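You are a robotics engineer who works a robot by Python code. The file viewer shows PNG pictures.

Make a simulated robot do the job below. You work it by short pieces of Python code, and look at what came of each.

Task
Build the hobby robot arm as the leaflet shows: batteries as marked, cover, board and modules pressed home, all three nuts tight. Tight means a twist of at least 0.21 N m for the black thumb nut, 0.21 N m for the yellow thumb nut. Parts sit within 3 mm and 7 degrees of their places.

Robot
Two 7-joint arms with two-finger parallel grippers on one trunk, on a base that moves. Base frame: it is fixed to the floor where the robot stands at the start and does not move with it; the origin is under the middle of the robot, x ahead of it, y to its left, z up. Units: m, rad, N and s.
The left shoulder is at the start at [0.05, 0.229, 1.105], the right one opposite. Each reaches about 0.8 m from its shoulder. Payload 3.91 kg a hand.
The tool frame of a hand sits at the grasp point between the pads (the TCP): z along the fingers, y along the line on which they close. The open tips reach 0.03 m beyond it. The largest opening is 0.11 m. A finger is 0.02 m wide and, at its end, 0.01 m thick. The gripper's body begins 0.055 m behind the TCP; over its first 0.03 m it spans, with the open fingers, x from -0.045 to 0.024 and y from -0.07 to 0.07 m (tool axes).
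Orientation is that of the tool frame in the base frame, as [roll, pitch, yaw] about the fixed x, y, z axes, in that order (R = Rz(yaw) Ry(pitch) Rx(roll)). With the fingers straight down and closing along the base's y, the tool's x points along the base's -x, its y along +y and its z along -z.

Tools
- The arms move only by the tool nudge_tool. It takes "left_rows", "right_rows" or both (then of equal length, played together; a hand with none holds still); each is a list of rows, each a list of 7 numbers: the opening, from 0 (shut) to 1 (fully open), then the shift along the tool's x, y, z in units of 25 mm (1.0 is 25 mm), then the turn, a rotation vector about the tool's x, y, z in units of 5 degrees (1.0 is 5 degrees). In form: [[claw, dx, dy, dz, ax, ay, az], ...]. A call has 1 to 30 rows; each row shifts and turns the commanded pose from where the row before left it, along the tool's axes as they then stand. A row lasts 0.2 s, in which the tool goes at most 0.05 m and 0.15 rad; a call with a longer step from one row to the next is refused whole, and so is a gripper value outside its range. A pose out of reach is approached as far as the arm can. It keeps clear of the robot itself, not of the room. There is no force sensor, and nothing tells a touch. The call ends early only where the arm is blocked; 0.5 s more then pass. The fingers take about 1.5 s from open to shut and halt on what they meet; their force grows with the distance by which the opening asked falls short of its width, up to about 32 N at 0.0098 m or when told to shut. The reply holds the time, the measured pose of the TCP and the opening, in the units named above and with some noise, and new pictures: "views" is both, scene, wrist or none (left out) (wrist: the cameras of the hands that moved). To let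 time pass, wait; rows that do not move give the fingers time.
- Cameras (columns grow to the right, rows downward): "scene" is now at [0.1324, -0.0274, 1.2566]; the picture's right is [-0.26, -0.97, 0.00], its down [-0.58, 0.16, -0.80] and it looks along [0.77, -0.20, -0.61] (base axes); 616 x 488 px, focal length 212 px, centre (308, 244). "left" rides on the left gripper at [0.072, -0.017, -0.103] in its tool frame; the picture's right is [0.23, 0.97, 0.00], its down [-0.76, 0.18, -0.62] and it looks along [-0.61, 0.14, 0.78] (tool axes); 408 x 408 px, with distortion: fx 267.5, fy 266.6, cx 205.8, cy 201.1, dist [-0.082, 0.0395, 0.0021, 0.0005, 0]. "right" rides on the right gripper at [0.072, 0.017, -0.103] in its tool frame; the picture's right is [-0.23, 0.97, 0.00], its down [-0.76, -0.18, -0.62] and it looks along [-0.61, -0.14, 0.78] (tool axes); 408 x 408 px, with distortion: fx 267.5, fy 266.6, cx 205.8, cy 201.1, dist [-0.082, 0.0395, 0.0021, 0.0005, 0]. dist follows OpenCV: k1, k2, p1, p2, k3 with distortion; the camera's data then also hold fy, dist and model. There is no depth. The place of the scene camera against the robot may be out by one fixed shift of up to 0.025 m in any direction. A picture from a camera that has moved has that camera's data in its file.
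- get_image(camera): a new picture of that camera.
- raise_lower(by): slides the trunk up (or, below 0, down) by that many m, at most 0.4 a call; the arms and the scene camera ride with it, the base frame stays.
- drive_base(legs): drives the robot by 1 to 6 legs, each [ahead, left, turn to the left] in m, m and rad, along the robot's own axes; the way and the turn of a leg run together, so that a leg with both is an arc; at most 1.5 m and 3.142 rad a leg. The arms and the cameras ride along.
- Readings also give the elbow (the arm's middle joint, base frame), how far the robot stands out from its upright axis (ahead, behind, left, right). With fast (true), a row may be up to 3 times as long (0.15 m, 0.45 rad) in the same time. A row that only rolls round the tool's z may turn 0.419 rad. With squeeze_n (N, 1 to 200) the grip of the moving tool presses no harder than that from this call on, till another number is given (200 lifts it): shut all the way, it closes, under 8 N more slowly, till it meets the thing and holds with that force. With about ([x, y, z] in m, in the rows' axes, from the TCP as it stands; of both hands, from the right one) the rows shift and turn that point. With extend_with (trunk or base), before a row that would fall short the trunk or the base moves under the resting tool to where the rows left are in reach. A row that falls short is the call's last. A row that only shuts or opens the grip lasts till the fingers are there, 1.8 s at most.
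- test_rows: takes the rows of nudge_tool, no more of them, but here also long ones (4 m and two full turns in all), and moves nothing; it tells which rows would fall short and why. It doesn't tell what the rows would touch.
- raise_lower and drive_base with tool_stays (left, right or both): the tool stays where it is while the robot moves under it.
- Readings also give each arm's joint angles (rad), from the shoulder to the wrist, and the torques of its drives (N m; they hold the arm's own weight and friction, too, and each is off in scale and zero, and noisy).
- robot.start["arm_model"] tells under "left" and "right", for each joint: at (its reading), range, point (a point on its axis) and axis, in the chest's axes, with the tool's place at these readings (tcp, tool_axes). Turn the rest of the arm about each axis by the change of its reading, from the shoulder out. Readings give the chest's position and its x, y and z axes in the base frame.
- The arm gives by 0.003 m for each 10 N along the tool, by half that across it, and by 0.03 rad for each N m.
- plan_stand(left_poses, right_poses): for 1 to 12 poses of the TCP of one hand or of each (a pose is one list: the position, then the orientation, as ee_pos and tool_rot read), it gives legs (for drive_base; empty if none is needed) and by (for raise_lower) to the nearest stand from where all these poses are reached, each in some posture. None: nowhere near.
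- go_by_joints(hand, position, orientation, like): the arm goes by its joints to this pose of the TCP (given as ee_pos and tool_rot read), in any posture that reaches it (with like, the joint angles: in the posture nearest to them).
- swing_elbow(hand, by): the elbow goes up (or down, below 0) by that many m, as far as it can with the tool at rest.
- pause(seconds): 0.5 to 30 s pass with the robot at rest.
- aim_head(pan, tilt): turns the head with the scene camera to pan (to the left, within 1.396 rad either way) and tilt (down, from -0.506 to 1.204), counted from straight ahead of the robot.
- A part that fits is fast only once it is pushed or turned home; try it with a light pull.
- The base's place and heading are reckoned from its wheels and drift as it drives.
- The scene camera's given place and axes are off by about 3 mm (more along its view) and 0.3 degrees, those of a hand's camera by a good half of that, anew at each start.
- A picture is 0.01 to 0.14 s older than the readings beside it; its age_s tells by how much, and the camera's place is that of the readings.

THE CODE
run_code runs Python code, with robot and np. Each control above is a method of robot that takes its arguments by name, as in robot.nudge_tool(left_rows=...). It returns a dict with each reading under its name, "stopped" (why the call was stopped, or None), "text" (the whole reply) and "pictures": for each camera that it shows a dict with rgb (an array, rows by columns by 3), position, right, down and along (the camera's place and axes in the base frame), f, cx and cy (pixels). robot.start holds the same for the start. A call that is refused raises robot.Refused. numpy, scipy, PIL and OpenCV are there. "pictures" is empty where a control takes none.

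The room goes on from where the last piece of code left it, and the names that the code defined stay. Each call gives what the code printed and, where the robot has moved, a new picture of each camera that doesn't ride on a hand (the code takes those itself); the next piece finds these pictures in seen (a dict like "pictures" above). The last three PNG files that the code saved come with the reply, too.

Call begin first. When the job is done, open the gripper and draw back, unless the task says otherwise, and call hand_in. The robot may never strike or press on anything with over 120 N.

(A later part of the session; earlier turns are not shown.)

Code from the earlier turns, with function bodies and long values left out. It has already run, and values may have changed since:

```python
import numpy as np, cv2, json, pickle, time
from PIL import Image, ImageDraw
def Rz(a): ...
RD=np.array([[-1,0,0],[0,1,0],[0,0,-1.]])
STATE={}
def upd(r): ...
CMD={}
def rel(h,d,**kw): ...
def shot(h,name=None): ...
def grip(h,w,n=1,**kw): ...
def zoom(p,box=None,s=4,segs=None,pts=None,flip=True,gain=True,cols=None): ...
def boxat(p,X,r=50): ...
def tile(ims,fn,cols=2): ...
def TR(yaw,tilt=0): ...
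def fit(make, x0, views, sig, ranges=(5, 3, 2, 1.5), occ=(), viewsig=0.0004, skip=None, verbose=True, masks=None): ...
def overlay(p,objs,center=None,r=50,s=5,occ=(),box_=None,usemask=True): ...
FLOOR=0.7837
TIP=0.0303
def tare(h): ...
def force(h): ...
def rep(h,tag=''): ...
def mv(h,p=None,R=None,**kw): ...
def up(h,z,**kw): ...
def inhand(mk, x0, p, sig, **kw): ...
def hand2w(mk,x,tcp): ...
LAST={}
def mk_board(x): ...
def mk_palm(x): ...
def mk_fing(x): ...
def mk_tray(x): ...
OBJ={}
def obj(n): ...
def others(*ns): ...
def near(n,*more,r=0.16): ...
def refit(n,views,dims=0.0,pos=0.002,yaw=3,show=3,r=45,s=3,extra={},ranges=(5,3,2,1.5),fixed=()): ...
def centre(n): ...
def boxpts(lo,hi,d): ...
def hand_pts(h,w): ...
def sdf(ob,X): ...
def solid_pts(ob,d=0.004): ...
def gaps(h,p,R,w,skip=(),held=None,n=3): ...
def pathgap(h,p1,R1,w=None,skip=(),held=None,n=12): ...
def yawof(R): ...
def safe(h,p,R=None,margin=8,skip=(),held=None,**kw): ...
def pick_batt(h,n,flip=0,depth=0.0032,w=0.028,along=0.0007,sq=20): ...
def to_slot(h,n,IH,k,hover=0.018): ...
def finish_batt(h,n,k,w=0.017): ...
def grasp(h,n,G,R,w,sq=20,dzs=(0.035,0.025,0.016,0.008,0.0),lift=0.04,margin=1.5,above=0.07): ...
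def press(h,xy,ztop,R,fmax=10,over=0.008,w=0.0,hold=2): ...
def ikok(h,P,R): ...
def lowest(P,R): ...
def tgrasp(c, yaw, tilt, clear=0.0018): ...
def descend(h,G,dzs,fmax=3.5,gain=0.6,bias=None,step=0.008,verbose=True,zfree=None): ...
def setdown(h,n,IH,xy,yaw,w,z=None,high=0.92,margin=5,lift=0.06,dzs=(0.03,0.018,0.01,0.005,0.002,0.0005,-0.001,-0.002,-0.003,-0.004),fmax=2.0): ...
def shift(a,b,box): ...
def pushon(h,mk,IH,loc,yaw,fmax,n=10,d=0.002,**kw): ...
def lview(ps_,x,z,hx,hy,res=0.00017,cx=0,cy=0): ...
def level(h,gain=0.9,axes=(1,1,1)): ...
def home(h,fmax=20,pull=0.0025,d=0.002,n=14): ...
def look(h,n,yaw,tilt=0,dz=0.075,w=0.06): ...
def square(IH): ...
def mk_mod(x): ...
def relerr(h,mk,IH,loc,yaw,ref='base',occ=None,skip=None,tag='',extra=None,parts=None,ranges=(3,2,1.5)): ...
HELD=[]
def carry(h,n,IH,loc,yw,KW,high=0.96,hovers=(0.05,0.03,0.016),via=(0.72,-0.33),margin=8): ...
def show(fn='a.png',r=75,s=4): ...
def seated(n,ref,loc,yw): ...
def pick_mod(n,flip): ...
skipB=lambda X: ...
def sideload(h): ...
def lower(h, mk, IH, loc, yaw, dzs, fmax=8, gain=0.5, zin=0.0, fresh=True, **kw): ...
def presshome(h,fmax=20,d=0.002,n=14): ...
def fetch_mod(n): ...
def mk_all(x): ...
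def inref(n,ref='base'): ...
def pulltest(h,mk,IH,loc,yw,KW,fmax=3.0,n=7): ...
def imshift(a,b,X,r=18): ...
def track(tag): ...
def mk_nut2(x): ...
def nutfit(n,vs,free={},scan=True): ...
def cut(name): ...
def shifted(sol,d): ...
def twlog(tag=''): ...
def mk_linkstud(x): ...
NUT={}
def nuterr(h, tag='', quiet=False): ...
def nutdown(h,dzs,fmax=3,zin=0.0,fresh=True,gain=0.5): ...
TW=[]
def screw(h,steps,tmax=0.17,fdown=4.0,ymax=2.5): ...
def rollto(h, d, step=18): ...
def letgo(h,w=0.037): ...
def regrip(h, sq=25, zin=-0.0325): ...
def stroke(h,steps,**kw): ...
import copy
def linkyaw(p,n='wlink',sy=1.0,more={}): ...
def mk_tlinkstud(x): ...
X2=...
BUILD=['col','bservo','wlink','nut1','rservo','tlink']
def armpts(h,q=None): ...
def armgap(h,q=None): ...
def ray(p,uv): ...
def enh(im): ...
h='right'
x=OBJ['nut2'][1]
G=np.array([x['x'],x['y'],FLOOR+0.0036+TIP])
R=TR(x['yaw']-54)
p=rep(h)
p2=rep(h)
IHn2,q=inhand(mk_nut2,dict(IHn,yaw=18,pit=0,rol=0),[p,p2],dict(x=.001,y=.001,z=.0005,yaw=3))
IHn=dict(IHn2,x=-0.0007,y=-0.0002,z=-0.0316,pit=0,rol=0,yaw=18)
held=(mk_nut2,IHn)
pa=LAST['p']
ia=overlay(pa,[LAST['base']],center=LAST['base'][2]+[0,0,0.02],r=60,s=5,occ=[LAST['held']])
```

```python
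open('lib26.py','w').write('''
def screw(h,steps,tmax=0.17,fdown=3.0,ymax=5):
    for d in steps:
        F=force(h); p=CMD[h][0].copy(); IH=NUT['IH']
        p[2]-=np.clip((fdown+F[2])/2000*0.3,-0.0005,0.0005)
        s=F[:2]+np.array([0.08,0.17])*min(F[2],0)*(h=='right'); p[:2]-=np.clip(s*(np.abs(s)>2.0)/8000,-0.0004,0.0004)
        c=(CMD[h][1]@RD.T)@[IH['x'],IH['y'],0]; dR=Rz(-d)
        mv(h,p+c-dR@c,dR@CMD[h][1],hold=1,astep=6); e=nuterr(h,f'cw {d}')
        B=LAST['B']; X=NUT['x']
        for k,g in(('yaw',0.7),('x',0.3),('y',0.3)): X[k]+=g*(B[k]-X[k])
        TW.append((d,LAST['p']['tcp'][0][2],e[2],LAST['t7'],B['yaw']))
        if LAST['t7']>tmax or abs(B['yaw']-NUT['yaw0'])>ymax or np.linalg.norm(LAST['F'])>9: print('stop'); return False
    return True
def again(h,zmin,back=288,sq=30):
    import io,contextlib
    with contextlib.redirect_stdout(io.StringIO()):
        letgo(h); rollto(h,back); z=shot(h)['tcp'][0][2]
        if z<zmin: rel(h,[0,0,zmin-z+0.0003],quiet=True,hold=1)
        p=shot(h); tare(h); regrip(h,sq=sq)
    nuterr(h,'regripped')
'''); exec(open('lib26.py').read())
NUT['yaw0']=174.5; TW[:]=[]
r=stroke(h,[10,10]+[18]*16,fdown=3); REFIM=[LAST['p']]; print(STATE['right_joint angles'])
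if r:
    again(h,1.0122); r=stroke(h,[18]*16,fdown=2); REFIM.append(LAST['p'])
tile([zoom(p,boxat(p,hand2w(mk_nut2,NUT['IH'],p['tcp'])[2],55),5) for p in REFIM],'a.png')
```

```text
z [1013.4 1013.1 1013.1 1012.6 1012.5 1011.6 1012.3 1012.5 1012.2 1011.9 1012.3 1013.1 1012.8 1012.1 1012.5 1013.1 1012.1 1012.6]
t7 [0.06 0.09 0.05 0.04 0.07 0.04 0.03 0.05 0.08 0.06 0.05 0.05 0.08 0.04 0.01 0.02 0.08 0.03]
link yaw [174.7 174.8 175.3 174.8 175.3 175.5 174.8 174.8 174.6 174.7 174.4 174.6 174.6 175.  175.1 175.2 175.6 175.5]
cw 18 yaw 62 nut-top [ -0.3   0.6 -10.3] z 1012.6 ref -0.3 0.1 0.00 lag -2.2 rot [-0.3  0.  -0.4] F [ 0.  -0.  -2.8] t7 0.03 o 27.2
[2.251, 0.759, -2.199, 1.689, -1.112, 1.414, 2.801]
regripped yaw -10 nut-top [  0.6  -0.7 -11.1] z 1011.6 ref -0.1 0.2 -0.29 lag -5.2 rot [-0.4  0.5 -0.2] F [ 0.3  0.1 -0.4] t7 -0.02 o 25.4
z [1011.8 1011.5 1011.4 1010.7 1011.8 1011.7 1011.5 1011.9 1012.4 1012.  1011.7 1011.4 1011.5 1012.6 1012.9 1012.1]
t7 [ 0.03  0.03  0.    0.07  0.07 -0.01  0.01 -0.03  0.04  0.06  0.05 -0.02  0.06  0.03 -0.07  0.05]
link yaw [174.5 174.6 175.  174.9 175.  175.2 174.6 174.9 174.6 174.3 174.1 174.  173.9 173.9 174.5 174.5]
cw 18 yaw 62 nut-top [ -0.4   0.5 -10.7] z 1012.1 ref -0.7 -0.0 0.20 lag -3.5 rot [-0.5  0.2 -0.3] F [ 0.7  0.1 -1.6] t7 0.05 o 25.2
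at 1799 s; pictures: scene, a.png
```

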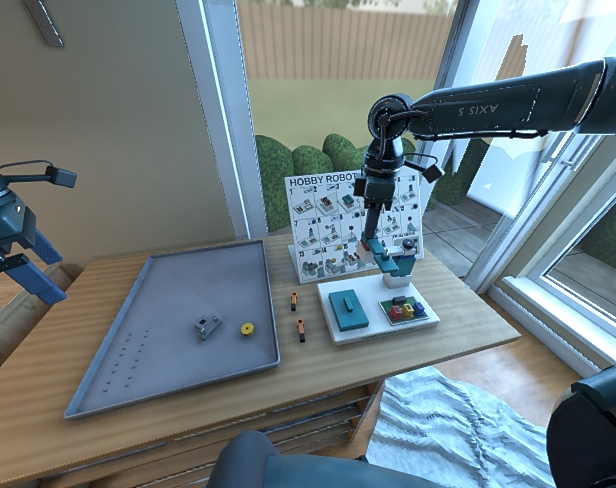

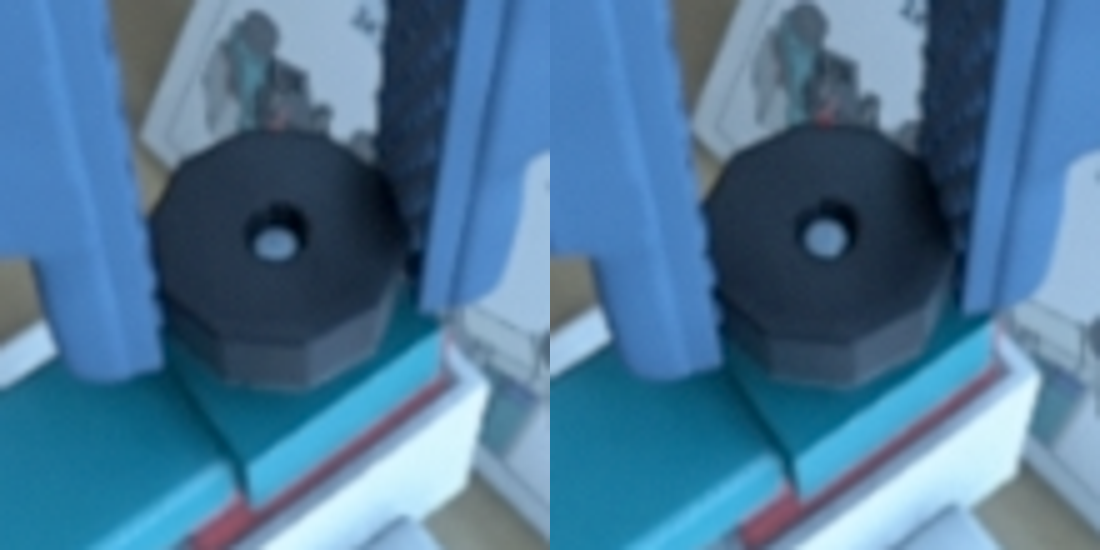

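```python
for k in range(3):
    again(h,1.0115); r=stroke(h,[18]*16 if k<1 else [12]*24,fdown=2); REFIM.append(LAST['p'])
    if not r: break
tile([zoom(p,boxat(p,hand2w(mk_nut2,NUT['IH'],p['tcp'])[2],55),5) for p in REFIM[2:]],'a.png',3)
```

```text
regripped yaw -10 nut-top [  0.3  -0.3 -10.1] z 1012.5 ref -0.4 -0.2 0.06 lag -3.8 rot [-0.4  0.4 -0.2] F [ 0.6  0.1 -0.4] t7 -0.01 o 26.7
z [1012.7 1013.  1012.2 1011.2 1011.1 1011.3 1010.4 1010.8 1011.3 1011.1 1011.1 1010.6 1011.2 1011.9 1011.9 1012. ]
t7 [-0.04  0.08  0.03  0.01  0.04  0.04  0.03  0.06  0.04  0.04  0.08  0.01  0.07  0.04  0.06  0.05]
link yaw [174.6 174.2 174.2 174.4 174.3 174.4 174.1 174.1 174.  173.9 174.1 174.4 174.2 174.2 174.2 174.3]
cw 18 yaw 62 nut-top [ -0.4   1.8 -11.2] z 1012.0 ref 0.0 -0.2 0.10 lag -3.8 rot [-0.4  0.3 -0.1] F [ 1.6 -0.8 -0.8] t7 0.05 o 26.7
regripped yaw -10 nut-top [ -0.   -0.  -10.9] z 1011.5 ref -0.3 0.7 0.12 lag -4.6 rot [-0.2  0.3 -0.2] F [-0.4 -0.6  1.6] t7 -0.01 o 26.4
z [1012.  1011.6 1010.9 1011.3 1010.9 1010.8 1010.6 1010.2 1010.3 1010.5 1010.  1010.8 1010.5 1011.2 1010.5 1011.1 1010.2 1010.  1009.4 1009.5 1009.9 1010.
 1010.2 1009.8]
t7 [ 0.02  0.05  0.06  0.08  0.06  0.08  0.07  0.03  0.05  0.07  0.05  0.   -0.04  0.03  0.08  0.08  0.06  0.07  0.06  0.09  0.01  0.09  0.02  0.04]
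link yaw [174.3 174.5 174.8 175.4 175.6 175.6 174.8 175.1 175.  174.8 175.1 175.1 174.6 174.2 174.3 174.3 174.4 174.7 174.3 174.  174.4 174.4 174.4 174.1]
cw 12 yaw 62 nut-top [ -0.1   1.3 -13.2] z 1009.8 ref 0.3 -0.5 -0.34 lag -2.7 rot [-0.4  0.  -0.1] F [-0.5 -2.  -1.9] t7 0.04 o 26.3
regripped yaw -10 nut-top [ -0.4  -0.1 -11.4] z 1011.5 ref -0.6 0.2 0.32 lag -4.1 rot [-0.3  0.4 -0.3] F [ 0.9  1.2 -0. ] t7 -0.01 o 25.8
z [1011.9 1011.6 1011.  1011.4 1011.  1010.7 1010.7 1011.1 1011.5 1010.9 1010.6 1011.2 1011.3 1011.9 1010.7 1010.5 1011.3 1010.8 1010.9 1010.8 1011.5 1011.3
 1010.4]
t7 [ 0.07  0.04  0.04  0.01  0.   -0.03  0.05  0.06  0.06  0.11  0.03  0.07 -0.04  0.06  0.05  0.11  0.09  0.1   0.11  0.14  0.15  0.17  0.21]
link yaw [174.4 174.5 175.1 174.3 174.3 174.3 174.4 174.3 174.3 173.9 173.9 174.1 173.9 173.6 173.4 173.1 172.8 173.2 172.9 172.2 172.2 171.4 171.3]
cw 12 yaw 74 nut-top [ -0.8   1.  -13. ] z 1010.4 ref -0.4 -0.1 -0.30 lag -5.3 rot [-0.3  0.   0.1] F [ 0.6 -0.7 -3.5] t7 0.21 o 25.3
at 1869 s; pictures: scene, a.png
```

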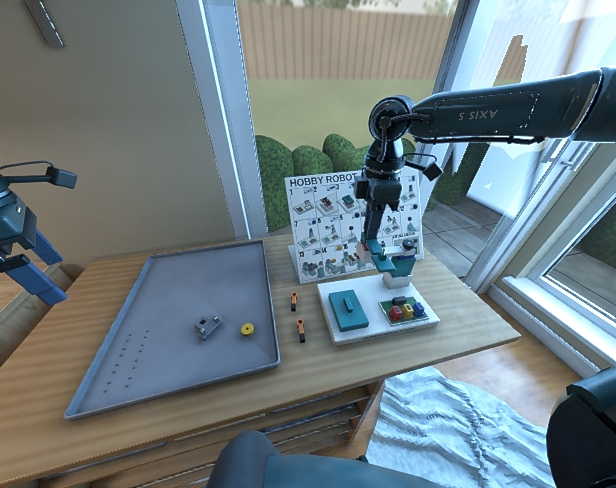

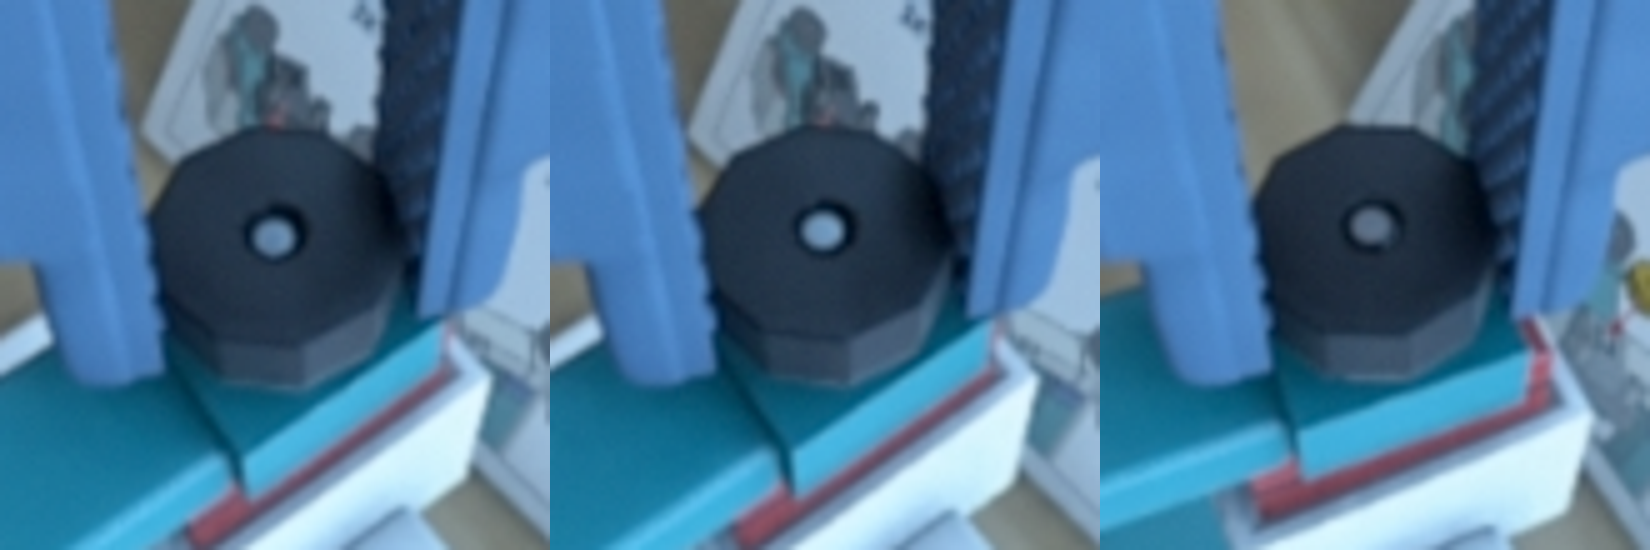

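```python
again(h,1.0115,back=180,sq=32)
r=screw(h,[4,4,6,6,6,6,6,6,6,6,6,6,6,6,6,6],tmax=0.335,fdown=1.0,ymax=7)
show(r=60,s=5)
```

```text
regripped yaw -106 nut-top [ -0.3   0.3 -10.2] z 1013.4 ref -0.6 -0.1 1.21 lag -3.9 rot [-0.2  0.2 -0.2] F [-0.2 -0.4 -0.6] t7 -0.01 o 25.0
cw 4 yaw -110 nut-top [ -0.5   0.2 -10.5] z 1012.8 ref -0.3 0.8 -0.06 lag -4.4 rot [-0.3  0.   0.4] F [-0.4 -0.2 -0.8] t7 0.24 o 25.0
cw 4 yaw -114 nut-top [ -0.5   0.2 -10.4] z 1013.0 ref -0.6 1.3 0.11 lag -4.1 rot [-0.3  0.1  0.3] F [-0.7  0.6 -0.6] t7 0.10 o 25.0
cw 6 yaw -120 nut-top [-0.4  0.5 -9.8] z 1013.6 ref -0.7 0.0 -0.38 lag -3.5 rot [-0.4  0.  -0. ] F [-1.1  0.  -0.5] t7 0.27 o 25.0
cw 6 yaw -126 nut-top [ -0.4   0.5 -10.5] z 1012.9 ref 0.6 0.4 -0.36 lag -4.1 rot [-0.5  0.1  0.2] F [-0.2  1.3 -0.3] t7 0.28 o 25.0
cw 6 yaw -132 nut-top [-0.2  0.7 -9.8] z 1013.5 ref 0.6 0.7 -0.30 lag -3.5 rot [-0.5 -0.   0.3] F [-0.2  0.7 -1.3] t7 0.27 o 25.0
cw 6 yaw -138 nut-top [ -0.4   0.6 -10. ] z 1013.0 ref 1.3 0.1 -0.18 lag -4.0 rot [-0.4  0.4  0.1] F [-1.   0.1 -1.5] t7 0.26 o 25.0
cw 6 yaw -144 nut-top [ -0.6   0.7 -10.1] z 1012.9 ref -0.2 0.3 -0.23 lag -4.1 rot [-0.6 -0.   0.2] F [-1.7  0.6 -1.2] t7 0.32 o 25.0
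cw 6 yaw -150 nut-top [ -0.4   0.4 -10.6] z 1012.4 ref 0.7 0.2 -0.61 lag -4.7 rot [-0.4  0.1  0.2] F [-1.6  0.5 -2.7] t7 0.32 o 25.0
cw 6 yaw -156 nut-top [ -0.4  -0.2 -10. ] z 1013.1 ref -0.4 0.7 0.17 lag -4.2 rot [-0.6  0.   0.2] F [-0.5  0.3 -1.8] t7 0.34 o 25.0
stop
at 1880 s; pictures: scene, a.png
```

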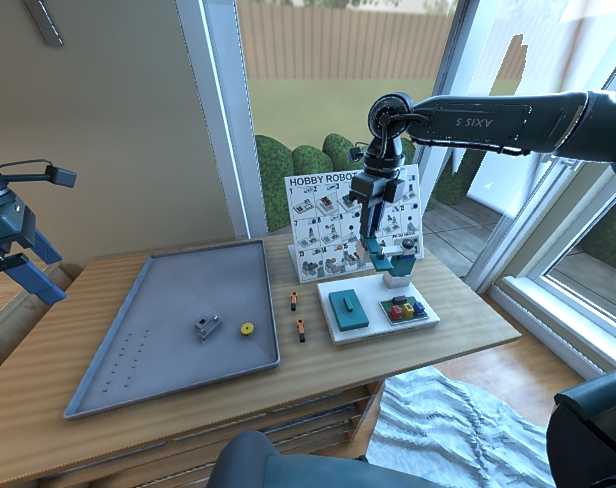

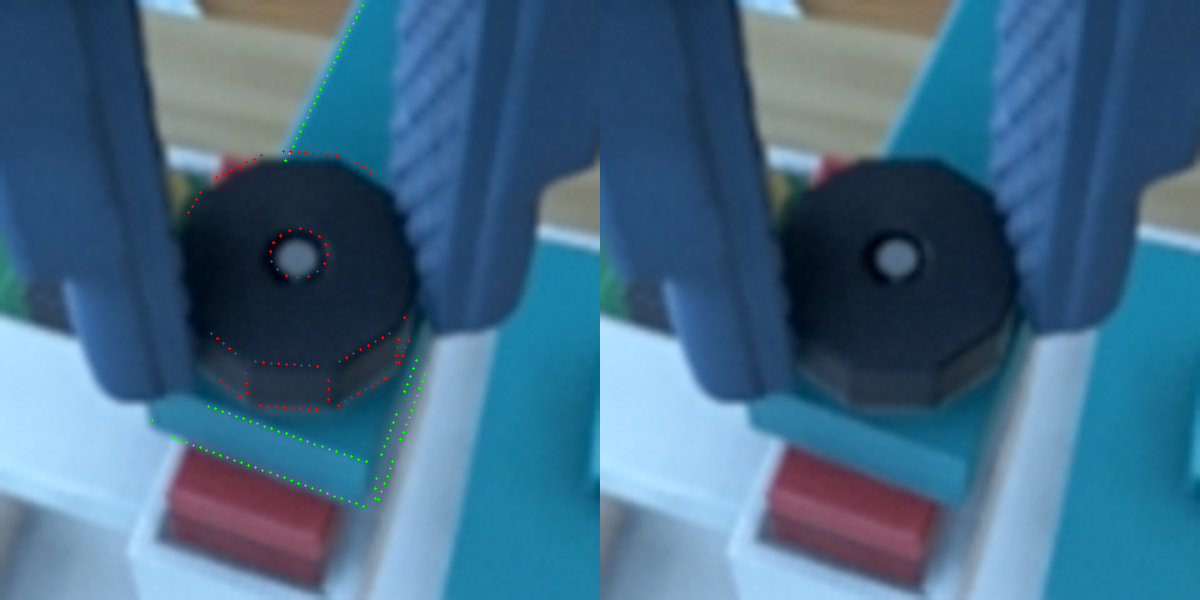

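```python
grip(h,0.042,2); up(h,CMD[h][0][2]+0.04,step=0.01); HELD[:]=[]; grip(h,0.08)
OBJ['tlink'][1].update(yaw=171.5,pit=0.3,x=NUT['x']['x'],y=NUT['x']['y'])
OBJ['nut2']=(mk_nut2,dict(OBJ['nut2'][1],x=NUT['x']['x'],y=NUT['x']['y'],z=0.9782,yaw=-156+18,pit=0,rol=0)); BUILD.append('nut2')
def survey(views=((-185,[-0.02,0,0.11]),(-95,[-0.03,0,0.11]),(-5,[0.0,-0.04,0.11]),(-95,[0,-0.10,0.09]))):
    c=obj('tlink')[2]; vs=[]
    for yw,d in views:
        safe(h,c+d,TR(yw),hold=3); vs.append(shot(h))
    return vs
vs=survey()
def report(vs,names=('base','col','bservo','wlink','rservo','tlink')):
    out={}
    for n_ in names:
        k=copy.deepcopy(OBJ[n_][1]); out[n_]=refit(n_,vs,r=100,s=3,show=4,extra={} if n_=='base' else dict(z=.0005,pit=1,rol=1),ranges=(6,4,3,2,1.5))
        if n_ in('base','col','bservo'): OBJ[n_]=(OBJ[n_][0],k)
    return out
out=report(vs); tile(out['tlink'][:3]+out['wlink'][1:4],'a.png',3)
```

```text
base 4 fit n=1728 med|r|=0.35 px  x=694.57(0.21), y=-463.35(0.22), yaw=-3.81(0.05)
col 4 fit n=128 med|r|=0.18 px  x=733.15(0.66), y=-550.02(1.03), yaw=86.48(0.39), z=805.61(0.48), pit=0.04(0.66), rol=0.14(0.40)
bservo 4 fit n=102 med|r|=0.10 px  x=733.63(1.01), y=-549.71(0.85), yaw=85.15(2.09), z=873.67(0.44), pit=0.56(0.68), rol=-0.20(0.81)
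wlink 4 fit n=798 med|r|=0.32 px  x=733.33(0.23), y=-549.64(0.25), yaw=83.36(0.10), z=915.49(0.33), pit=1.22(0.22), rol=1.42(0.37)
rservo 4 fit n=108 med|r|=0.18 px  x=744.37(0.51), y=-443.59(0.82), yaw=173.79(1.24), z=921.71(0.41), pit=-0.35(0.43), rol=0.14(0.67)
tlink 4 fit n=762 med|r|=0.38 px  x=744.72(0.24), y=-443.04(0.24), yaw=171.45(0.10), z=963.70(0.37), pit=0.34(0.26), rol=-1.49(0.40)
at 1896 s; pictures: scene, a.png
```

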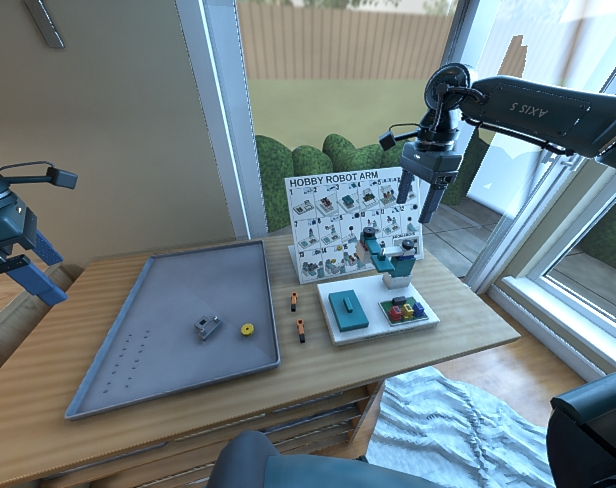

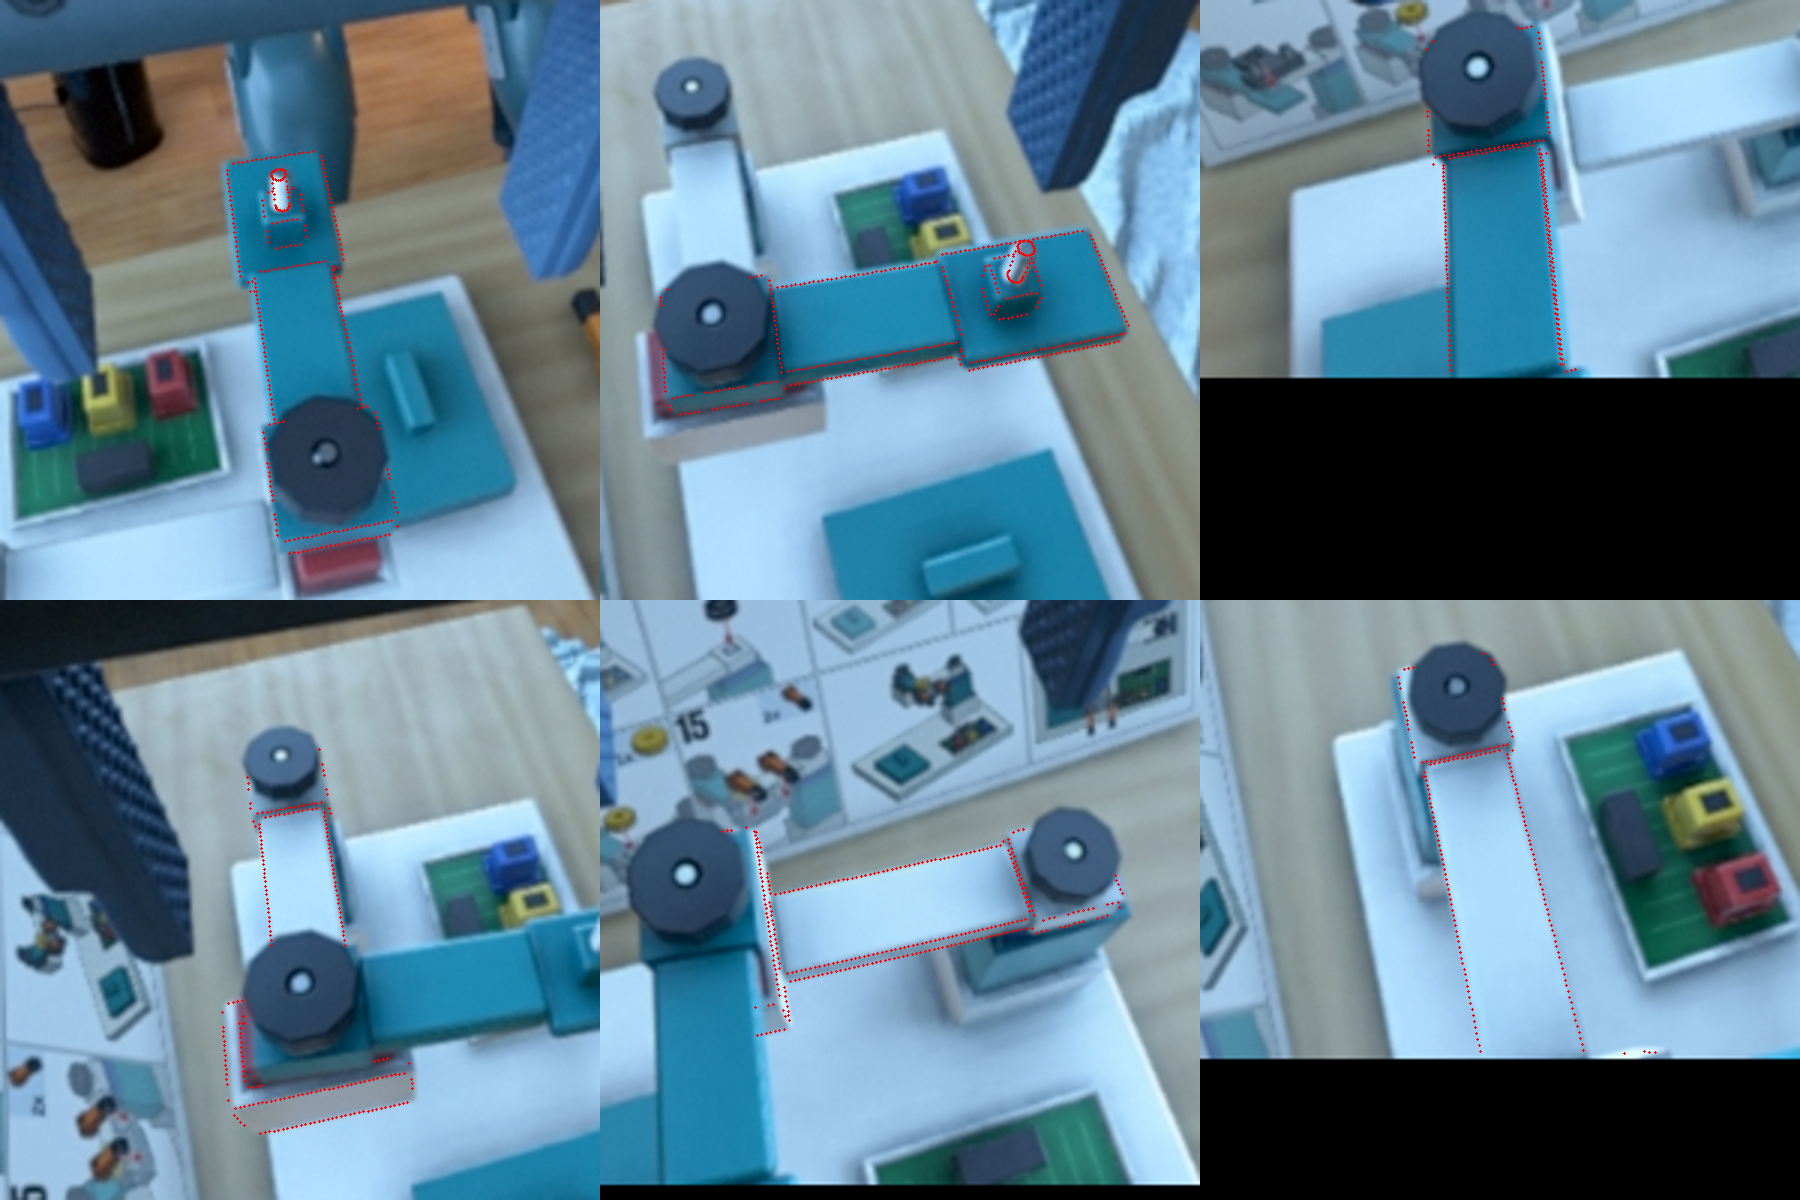

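```python
OBJ['wlink'][1].update(yaw=84.1,pit=0.7,rol=0,x=0.7337,y=-0.5499,z=0.9157); OBJ['tlink'][1].update(rol=-0.7)
sol,Rl,tl=obj('tlink'); pk=tl+Rl@[0.093,0,0]; R=TR(173-360)
G=pk+[0,0,-0.004+TIP]; print(gaps(h,G,R,0.040,n=4))
up(h,1.09); grip(h,0.040); safe(h,G+[0,0,0.08],R)
pp=descend(h,G,(0.055,0.035,0.022,0.01,0.0))
p=pp[-1]; B=linkyaw(p,'tlink',more=dict(x=.001,y=.0005)); print(B['x'],B['y'],B['yaw'])
tile([overlay(LAST['lk'][1],[LAST['lk'][0]],center=pk+[0.03,0,0],r=130,s=3),Image.fromarray(p['rgb'])],'a.png')
```

```text
[('tlink', 4.3), ('wlink', 59.5), ('rservo', 63.8), ('nut2', 70.9)]
dz=55.0 off [ 3.6  3.3 -3.3] lag 0.0 F [0. 0. 0.]
dz=35.0 off [ 0.6  1.5 -1.7] lag -0.4 F [ 0.4 -0.  -0.4]
dz=22.0 off [ 0.9  2.  -0.7] lag -0.2 F [-0.4  0.2 -0.1]
dz=10.0 off [ 0.1 -0.1 -0.1] lag 0.2 F [-0.6 -0.1  0.2]
dz=0.0 off [-0.7 -0.4 -0.4] lag -0.2 F [-1.  -0.2  1.2]
0.7445089299302425 -0.4427206007420291 171.48326894410081
at 1906 s; pictures: scene, a.png
```

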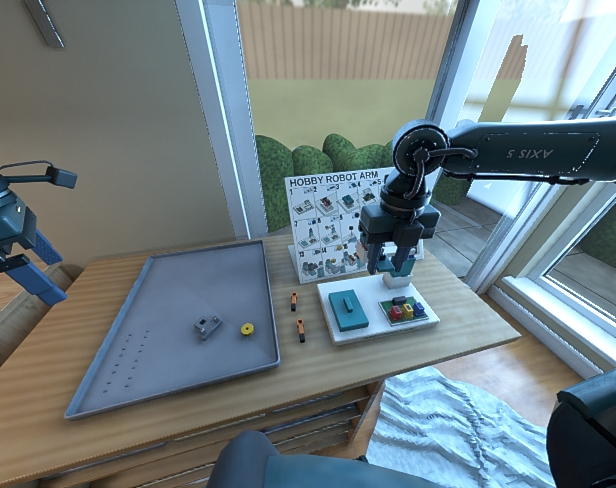

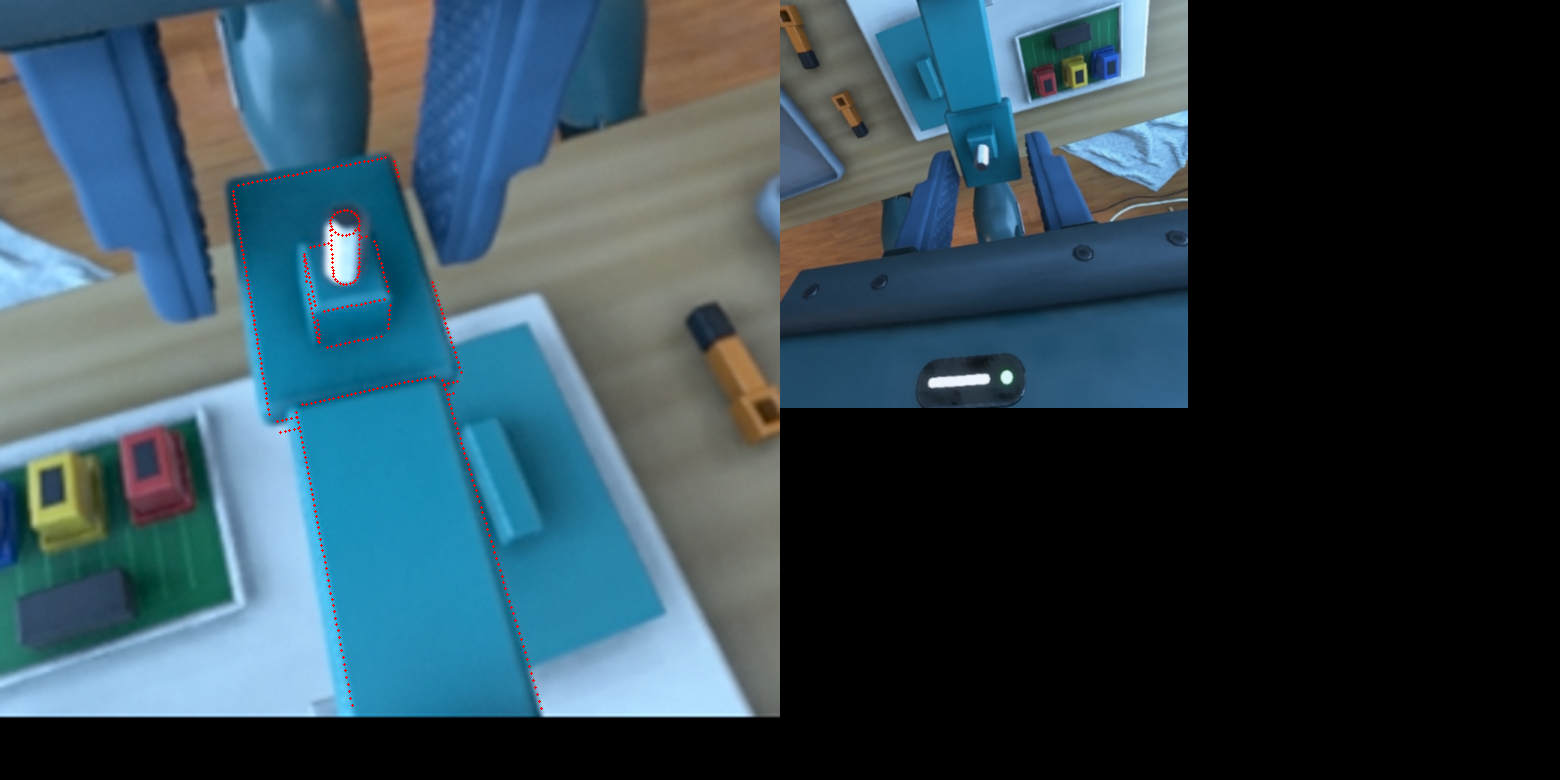

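```python
tare(h); u=Rz(173)@[0,1,0]; p00=CMD[h][0].copy(); q00=pp[-1]['tcp'][0]
def pushlog(tag):
    p=shot(h); B=linkyaw(p,'tlink',more=dict(x=.001,y=.0005)); OBJ['tlink'][1].update(yaw=B['yaw'],x=B['x']); F=force(h)
    Bb,_=fit(OBJ['board'][0],OBJ['board'][1],[p],dict(x=.001,y=.001,yaw=.5),viewsig=0,occ=[obj('tlink')],ranges=(3,2,1.5),verbose=False)
    print(tag,'moved',round((p['tcp'][0]-q00)@u*1000,1),'yaw',round(B['yaw'],2),'hub x',round(B['x']*1000,1),'F',F.round(1),'board',round(Bb['x']*1000,1),round(Bb['y']*1000,1),round(Bb['yaw'],2)); return B,F
for k in range(1,13):
    mv(h,p00+u*0.0013*k,hold=1); B,F=pushlog(k)
    if F@u>2.4 or B['yaw']>176.6: break
for j in range(3):
    upd(robot.pause(seconds=5)); pushlog('wait')
```

```text
1 moved 1.6 yaw 172.17 hub x 744.8 F [ 0.4 -0.3 -1.2] board 647.0 -514.9 -3.66
2 moved 2.7 yaw 172.32 hub x 745.5 F [ 0.   0.  -0.6] board 647.9 -514.9 -3.71
3 moved 3.7 yaw 172.52 hub x 746.0 F [ 0.2 -0.5 -0.7] board 648.5 -515.1 -3.62
4 moved 4.4 yaw 173.01 hub x 745.0 F [-0.2 -0.5 -0.2] board 647.2 -514.4 -3.63
5 moved 6.4 yaw 173.12 hub x 743.9 F [ 0.4 -0.2 -1.6] board 647.0 -515.1 -3.6
6 moved 7.4 yaw 172.72 hub x 743.4 F [-0.4 -0.7  0.4] board 647.3 -514.7 -3.61
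7 moved 8.1 yaw 173.26 hub x 742.6 F [-0.2 -1.5 -0.3] board 647.1 -514.0 -3.54
8 moved 9.4 yaw 173.69 hub x 742.1 F [ 0.3 -1.8 -0.1] board 647.3 -514.2 -3.5
9 moved 10.7 yaw 174.12 hub x 742.0 F [ 0.9 -2.3 -2.8] board 647.4 -514.5 -3.5
10 moved 12.6 yaw 174.22 hub x 742.3 F [-0.  -2.6 -0.3] board 647.7 -515.3 -3.5
wait moved 12.9 yaw 174.11 hub x 742.1 F [ 0.8 -0.9 -1.2] board 647.9 -515.0 -3.57
wait moved 13.0 yaw 174.11 hub x 742.2 F [ 0.5 -0.4 -1.2] board 647.7 -515.2 -3.49
wait moved 13.0 yaw 174.45 hub x 742.3 F [ 0.3 -0.1 -1.1] board 647.7 -515.1 -3.49
at 1926 s; pictures: scene
```

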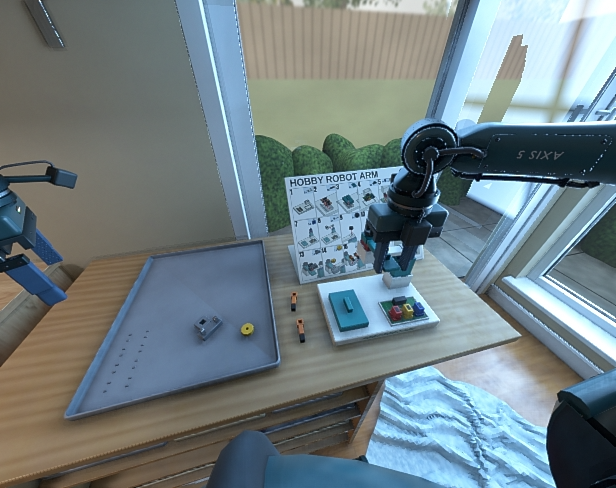

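```python
for j in range(5):
    for i in range(3):
        mv(h,CMD[h][0]+u*0.0008,hold=1); B,F=pushlog('step')
        if F@u>2.0: break
    upd(robot.pause(seconds=6)); B,F=pushlog('wait')
    if B['yaw']>176.1: break
```

```text
step moved 13.3 yaw 175.22 hub x 741.6 F [-0.1 -1.  -0.3] board 647.2 -514.7 -3.58
step moved 14.0 yaw 176.1 hub x 741.3 F [ 0.8 -1.8 -1.5] board 647.8 -514.7 -3.5
step moved 14.6 yaw 177.49 hub x 740.7 F [ 0.6 -2.1 -0.4] board 646.9 -514.0 -3.61
wait moved 14.7 yaw 177.0 hub x 740.7 F [ 0.4 -0.6 -0.3] board 646.6 -513.9 -3.64
at 1934 s; pictures: scene
```

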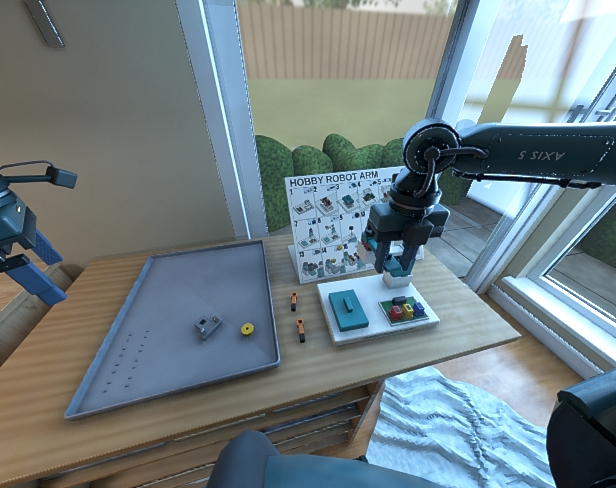

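```python
mv(h,CMD[h][0]-u*0.0045,hold=2); pushlog('off'); up(h,1.08,step=0.012); grip(h,0.08)
OBJ['wlink'][1].update(yaw=85.8); OBJ['rservo'][1].update(x=0.7412,y=-0.4448,yaw=176); OBJ['tlink'][1].update(y=-0.4445); OBJ['nut2'][1].update(x=0.7412,y=-0.4445)
vs=survey(); out=report(vs); tile(out['tlink'][:3]+out['wlink'][1:4],'a.png',3)
```

```text
off moved 11.2 yaw 176.87 hub x 740.5 F [ 0.3  0.1 -0.6] board 646.6 -514.7 -3.53
base 4 fit n=1726 med|r|=0.41 px  x=693.80(0.21), y=-462.97(0.22), yaw=-3.86(0.05)
col 4 fit n=124 med|r|=0.21 px  x=733.36(0.69), y=-549.74(1.06), yaw=86.19(0.39), z=805.72(0.48), pit=0.15(0.68), rol=-0.17(0.40)
bservo 4 fit n=96 med|r|=0.22 px  x=733.59(1.05), y=-549.15(1.06), yaw=86.41(3.00), z=873.96(0.45), pit=0.37(0.86), rol=-0.06(0.86)
wlink 4 fit n=754 med|r|=0.34 px  x=733.46(0.23), y=-549.68(0.25), yaw=85.35(0.11), z=915.41(0.34), pit=0.69(0.23), rol=1.62(0.39)
rservo 4 fit n=109 med|r|=0.17 px  x=740.97(0.52), y=-443.96(0.84), yaw=175.61(1.31), z=922.06(0.42), pit=-0.38(0.43), rol=0.34(0.67)
tlink 4 fit n=825 med|r|=0.43 px  x=741.11(0.23), y=-444.23(0.23), yaw=177.19(0.10), z=963.79(0.36), pit=0.00(0.24), rol=-0.68(0.35)
at 1950 s; pictures: scene, a.png
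```

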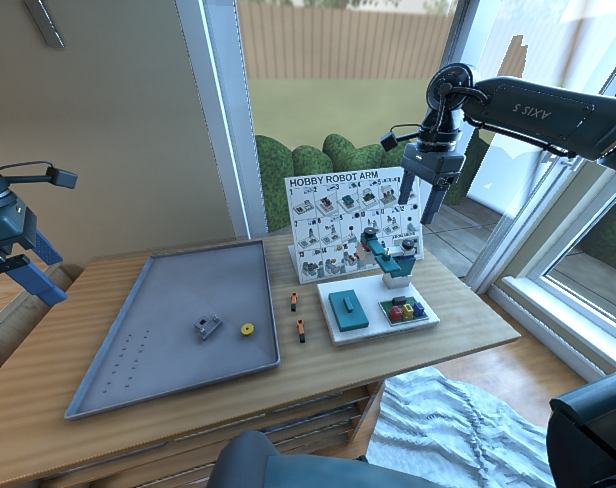

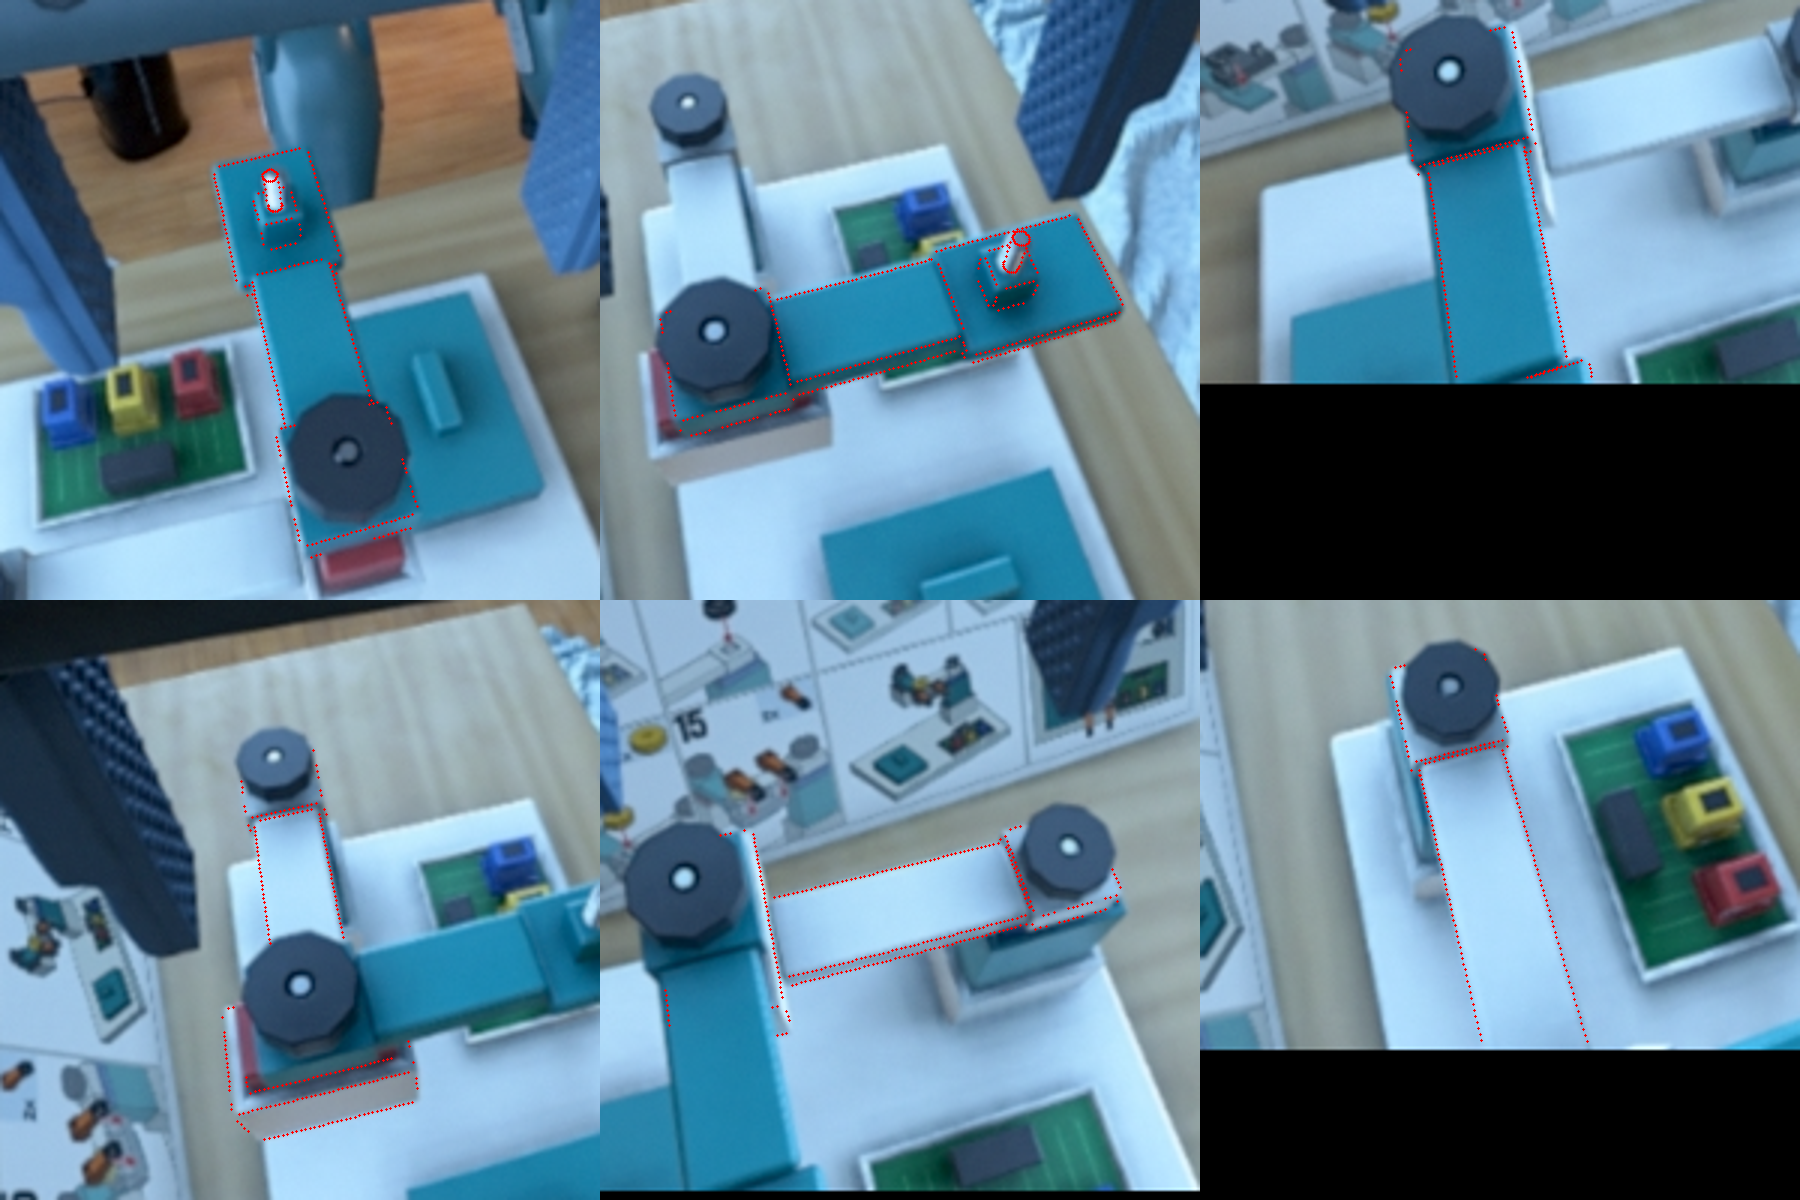

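```python
OBJ['wlink'][1].update(yaw=85.85,rol=0); OBJ['rservo'][1].update(pit=0,rol=0,yaw=176.3)
up(h,1.10); safe(h,[0.70,-0.25,1.08],TR(-135)); grip(h,0.044); print(armgap(h))
x=OBJ['palm'][1]; c=np.array([x['x'],x['y'],FLOOR]); R=TR(x['yaw'])
safe(h,c+Rz(x['yaw'])@[0.012,0,0.115],R,hold=2); pa=shot(h); print(armgap(h)); mv(h,c+[0,0,0.085],hold=2); pb=shot(h); print(armgap(h))
tile(refit('palm',[pa,pb],r=70,s=4,show=2,dims=0.0005),'a.png')
```

```text
([('tlink', 196), ('nut2', 219)], array([ 0.583, -0.517,  1.243]), array([ 0.706, -0.244,  1.265]))
([('tlink', 124), ('nut2', 156)], array([ 0.611, -0.317,  1.132]), array([ 0.743, -0.051,  1.084]))
([('tlink', 123), ('nut2', 156)], array([ 0.606, -0.299,  1.108]), array([ 0.751, -0.042,  1.052]))
palm 2 fit n=428 med|r|=0.19 px  x=745.00(0.31), y=-46.05(0.30), yaw=-135.11(0.21), hub=28.24(0.13), hole=12.17(0.19), hh=13.19(0.29), c1=34.96(0.28), cw=53.60(0.31), ch=12.40(0.33), gx=27.34(0.24), gy=18.05(0.16), g=7.64(0.24), gh=27.77(0.40)
at 1958 s; pictures: scene, a.png
```

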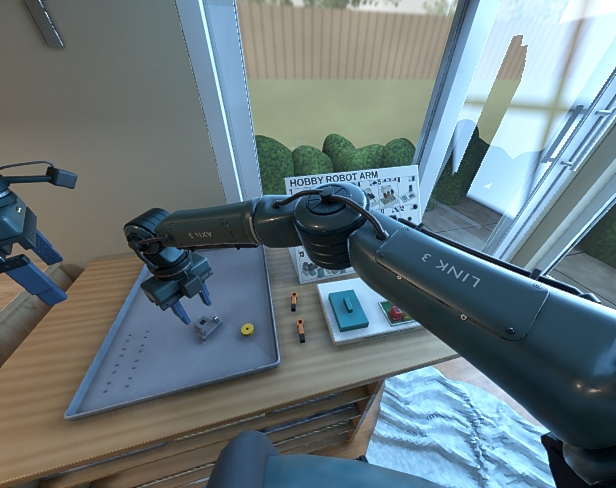

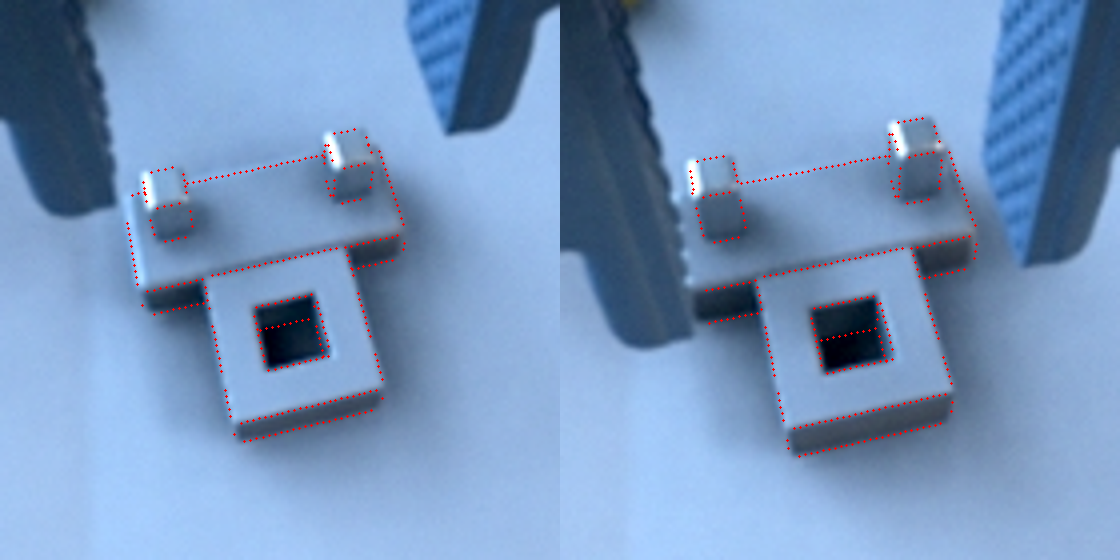

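```python
x=OBJ['palm'][1]; R=TR(x['yaw']); hub=np.array([x['x'],x['y'],FLOOR])
G=hub+Rz(x['yaw'])@[-0.001,0,0.004+TIP]
IHp=grasp(h,'palm',G,R,0.042,sq=30,above=0.05,lift=0.0); print(armgap(h))
up(h,0.86,step=0.01); p=rep(h); up(h,0.92); p2=rep(h)
IHp2,q=inhand(mk_palm,IHp,[p,p2],dict(x=.001,y=.001,z=.001,yaw=1,pit=1.5,rol=1))
IHp3,q=inhand(mk_palm,square(IHp),[p,p2],dict(x=.001,z=.0004))
tile([overlay(q,[mk_palm(IHp2)],r=70,s=4),overlay(q,[mk_palm(IHp3)],r=70,s=4)],'a.png')
```

```text
gaps [('floor', 4.0), ('palm', 5.1), ('ynut', 79.2), ('tray', 88.2)]
dz=35.0 off [ 2.7  3.1 -4.6] lag 0.0 F [0. 0. 0.]
dz=25.0 off [ 1.1  0.8 -1.8] lag -0.0 F [-0.   0.  -0.5]
dz=16.0 off [ 0.5  0.6 -1.1] lag -0.4 F [ 0.3  0.4 -0.3]
dz=8.0 off [ 0.6 -0.7 -0.5] lag 0.0 F [-0.6 -0.1  0.2]
dz=0.0 off [-0.8  0.4 -0.8] lag -0.3 F [-0.3  0.3 -0.7]
closed 0.0268
expected in hand [  0.4   0.8 -33.4] [-0.1  0.6 -0. ]
([('tlink', 109), ('nut2', 146)], array([ 0.604, -0.297,  1.083]), array([ 0.748, -0.044,  1.008]))
 right tcp [746.  -46.6 856.8] err [ 3.3  1.  -3.2] rot [-0.47  0.4  -0.01] open 26.8 F [-0.8 -0.3  2.1]
 right tcp [745.2 -44.6 916. ] err [ 2.5  3.1 -4. ] rot [-0.39  0.49 -0.01] open 26.8 F [ 0.4 -0.3  0.3]
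fit n=288 med|r|=0.18 px  x=0.42(0.27), y=-0.16(0.16), z=-34.57(0.42), yaw=-0.09(0.33), pit=-0.59(0.42), rol=-0.31(0.63)
fit n=288 med|r|=0.25 px  x=0.03(0.14), z=-33.85(0.23)
at 1966 s; pictures: scene, a.png
```

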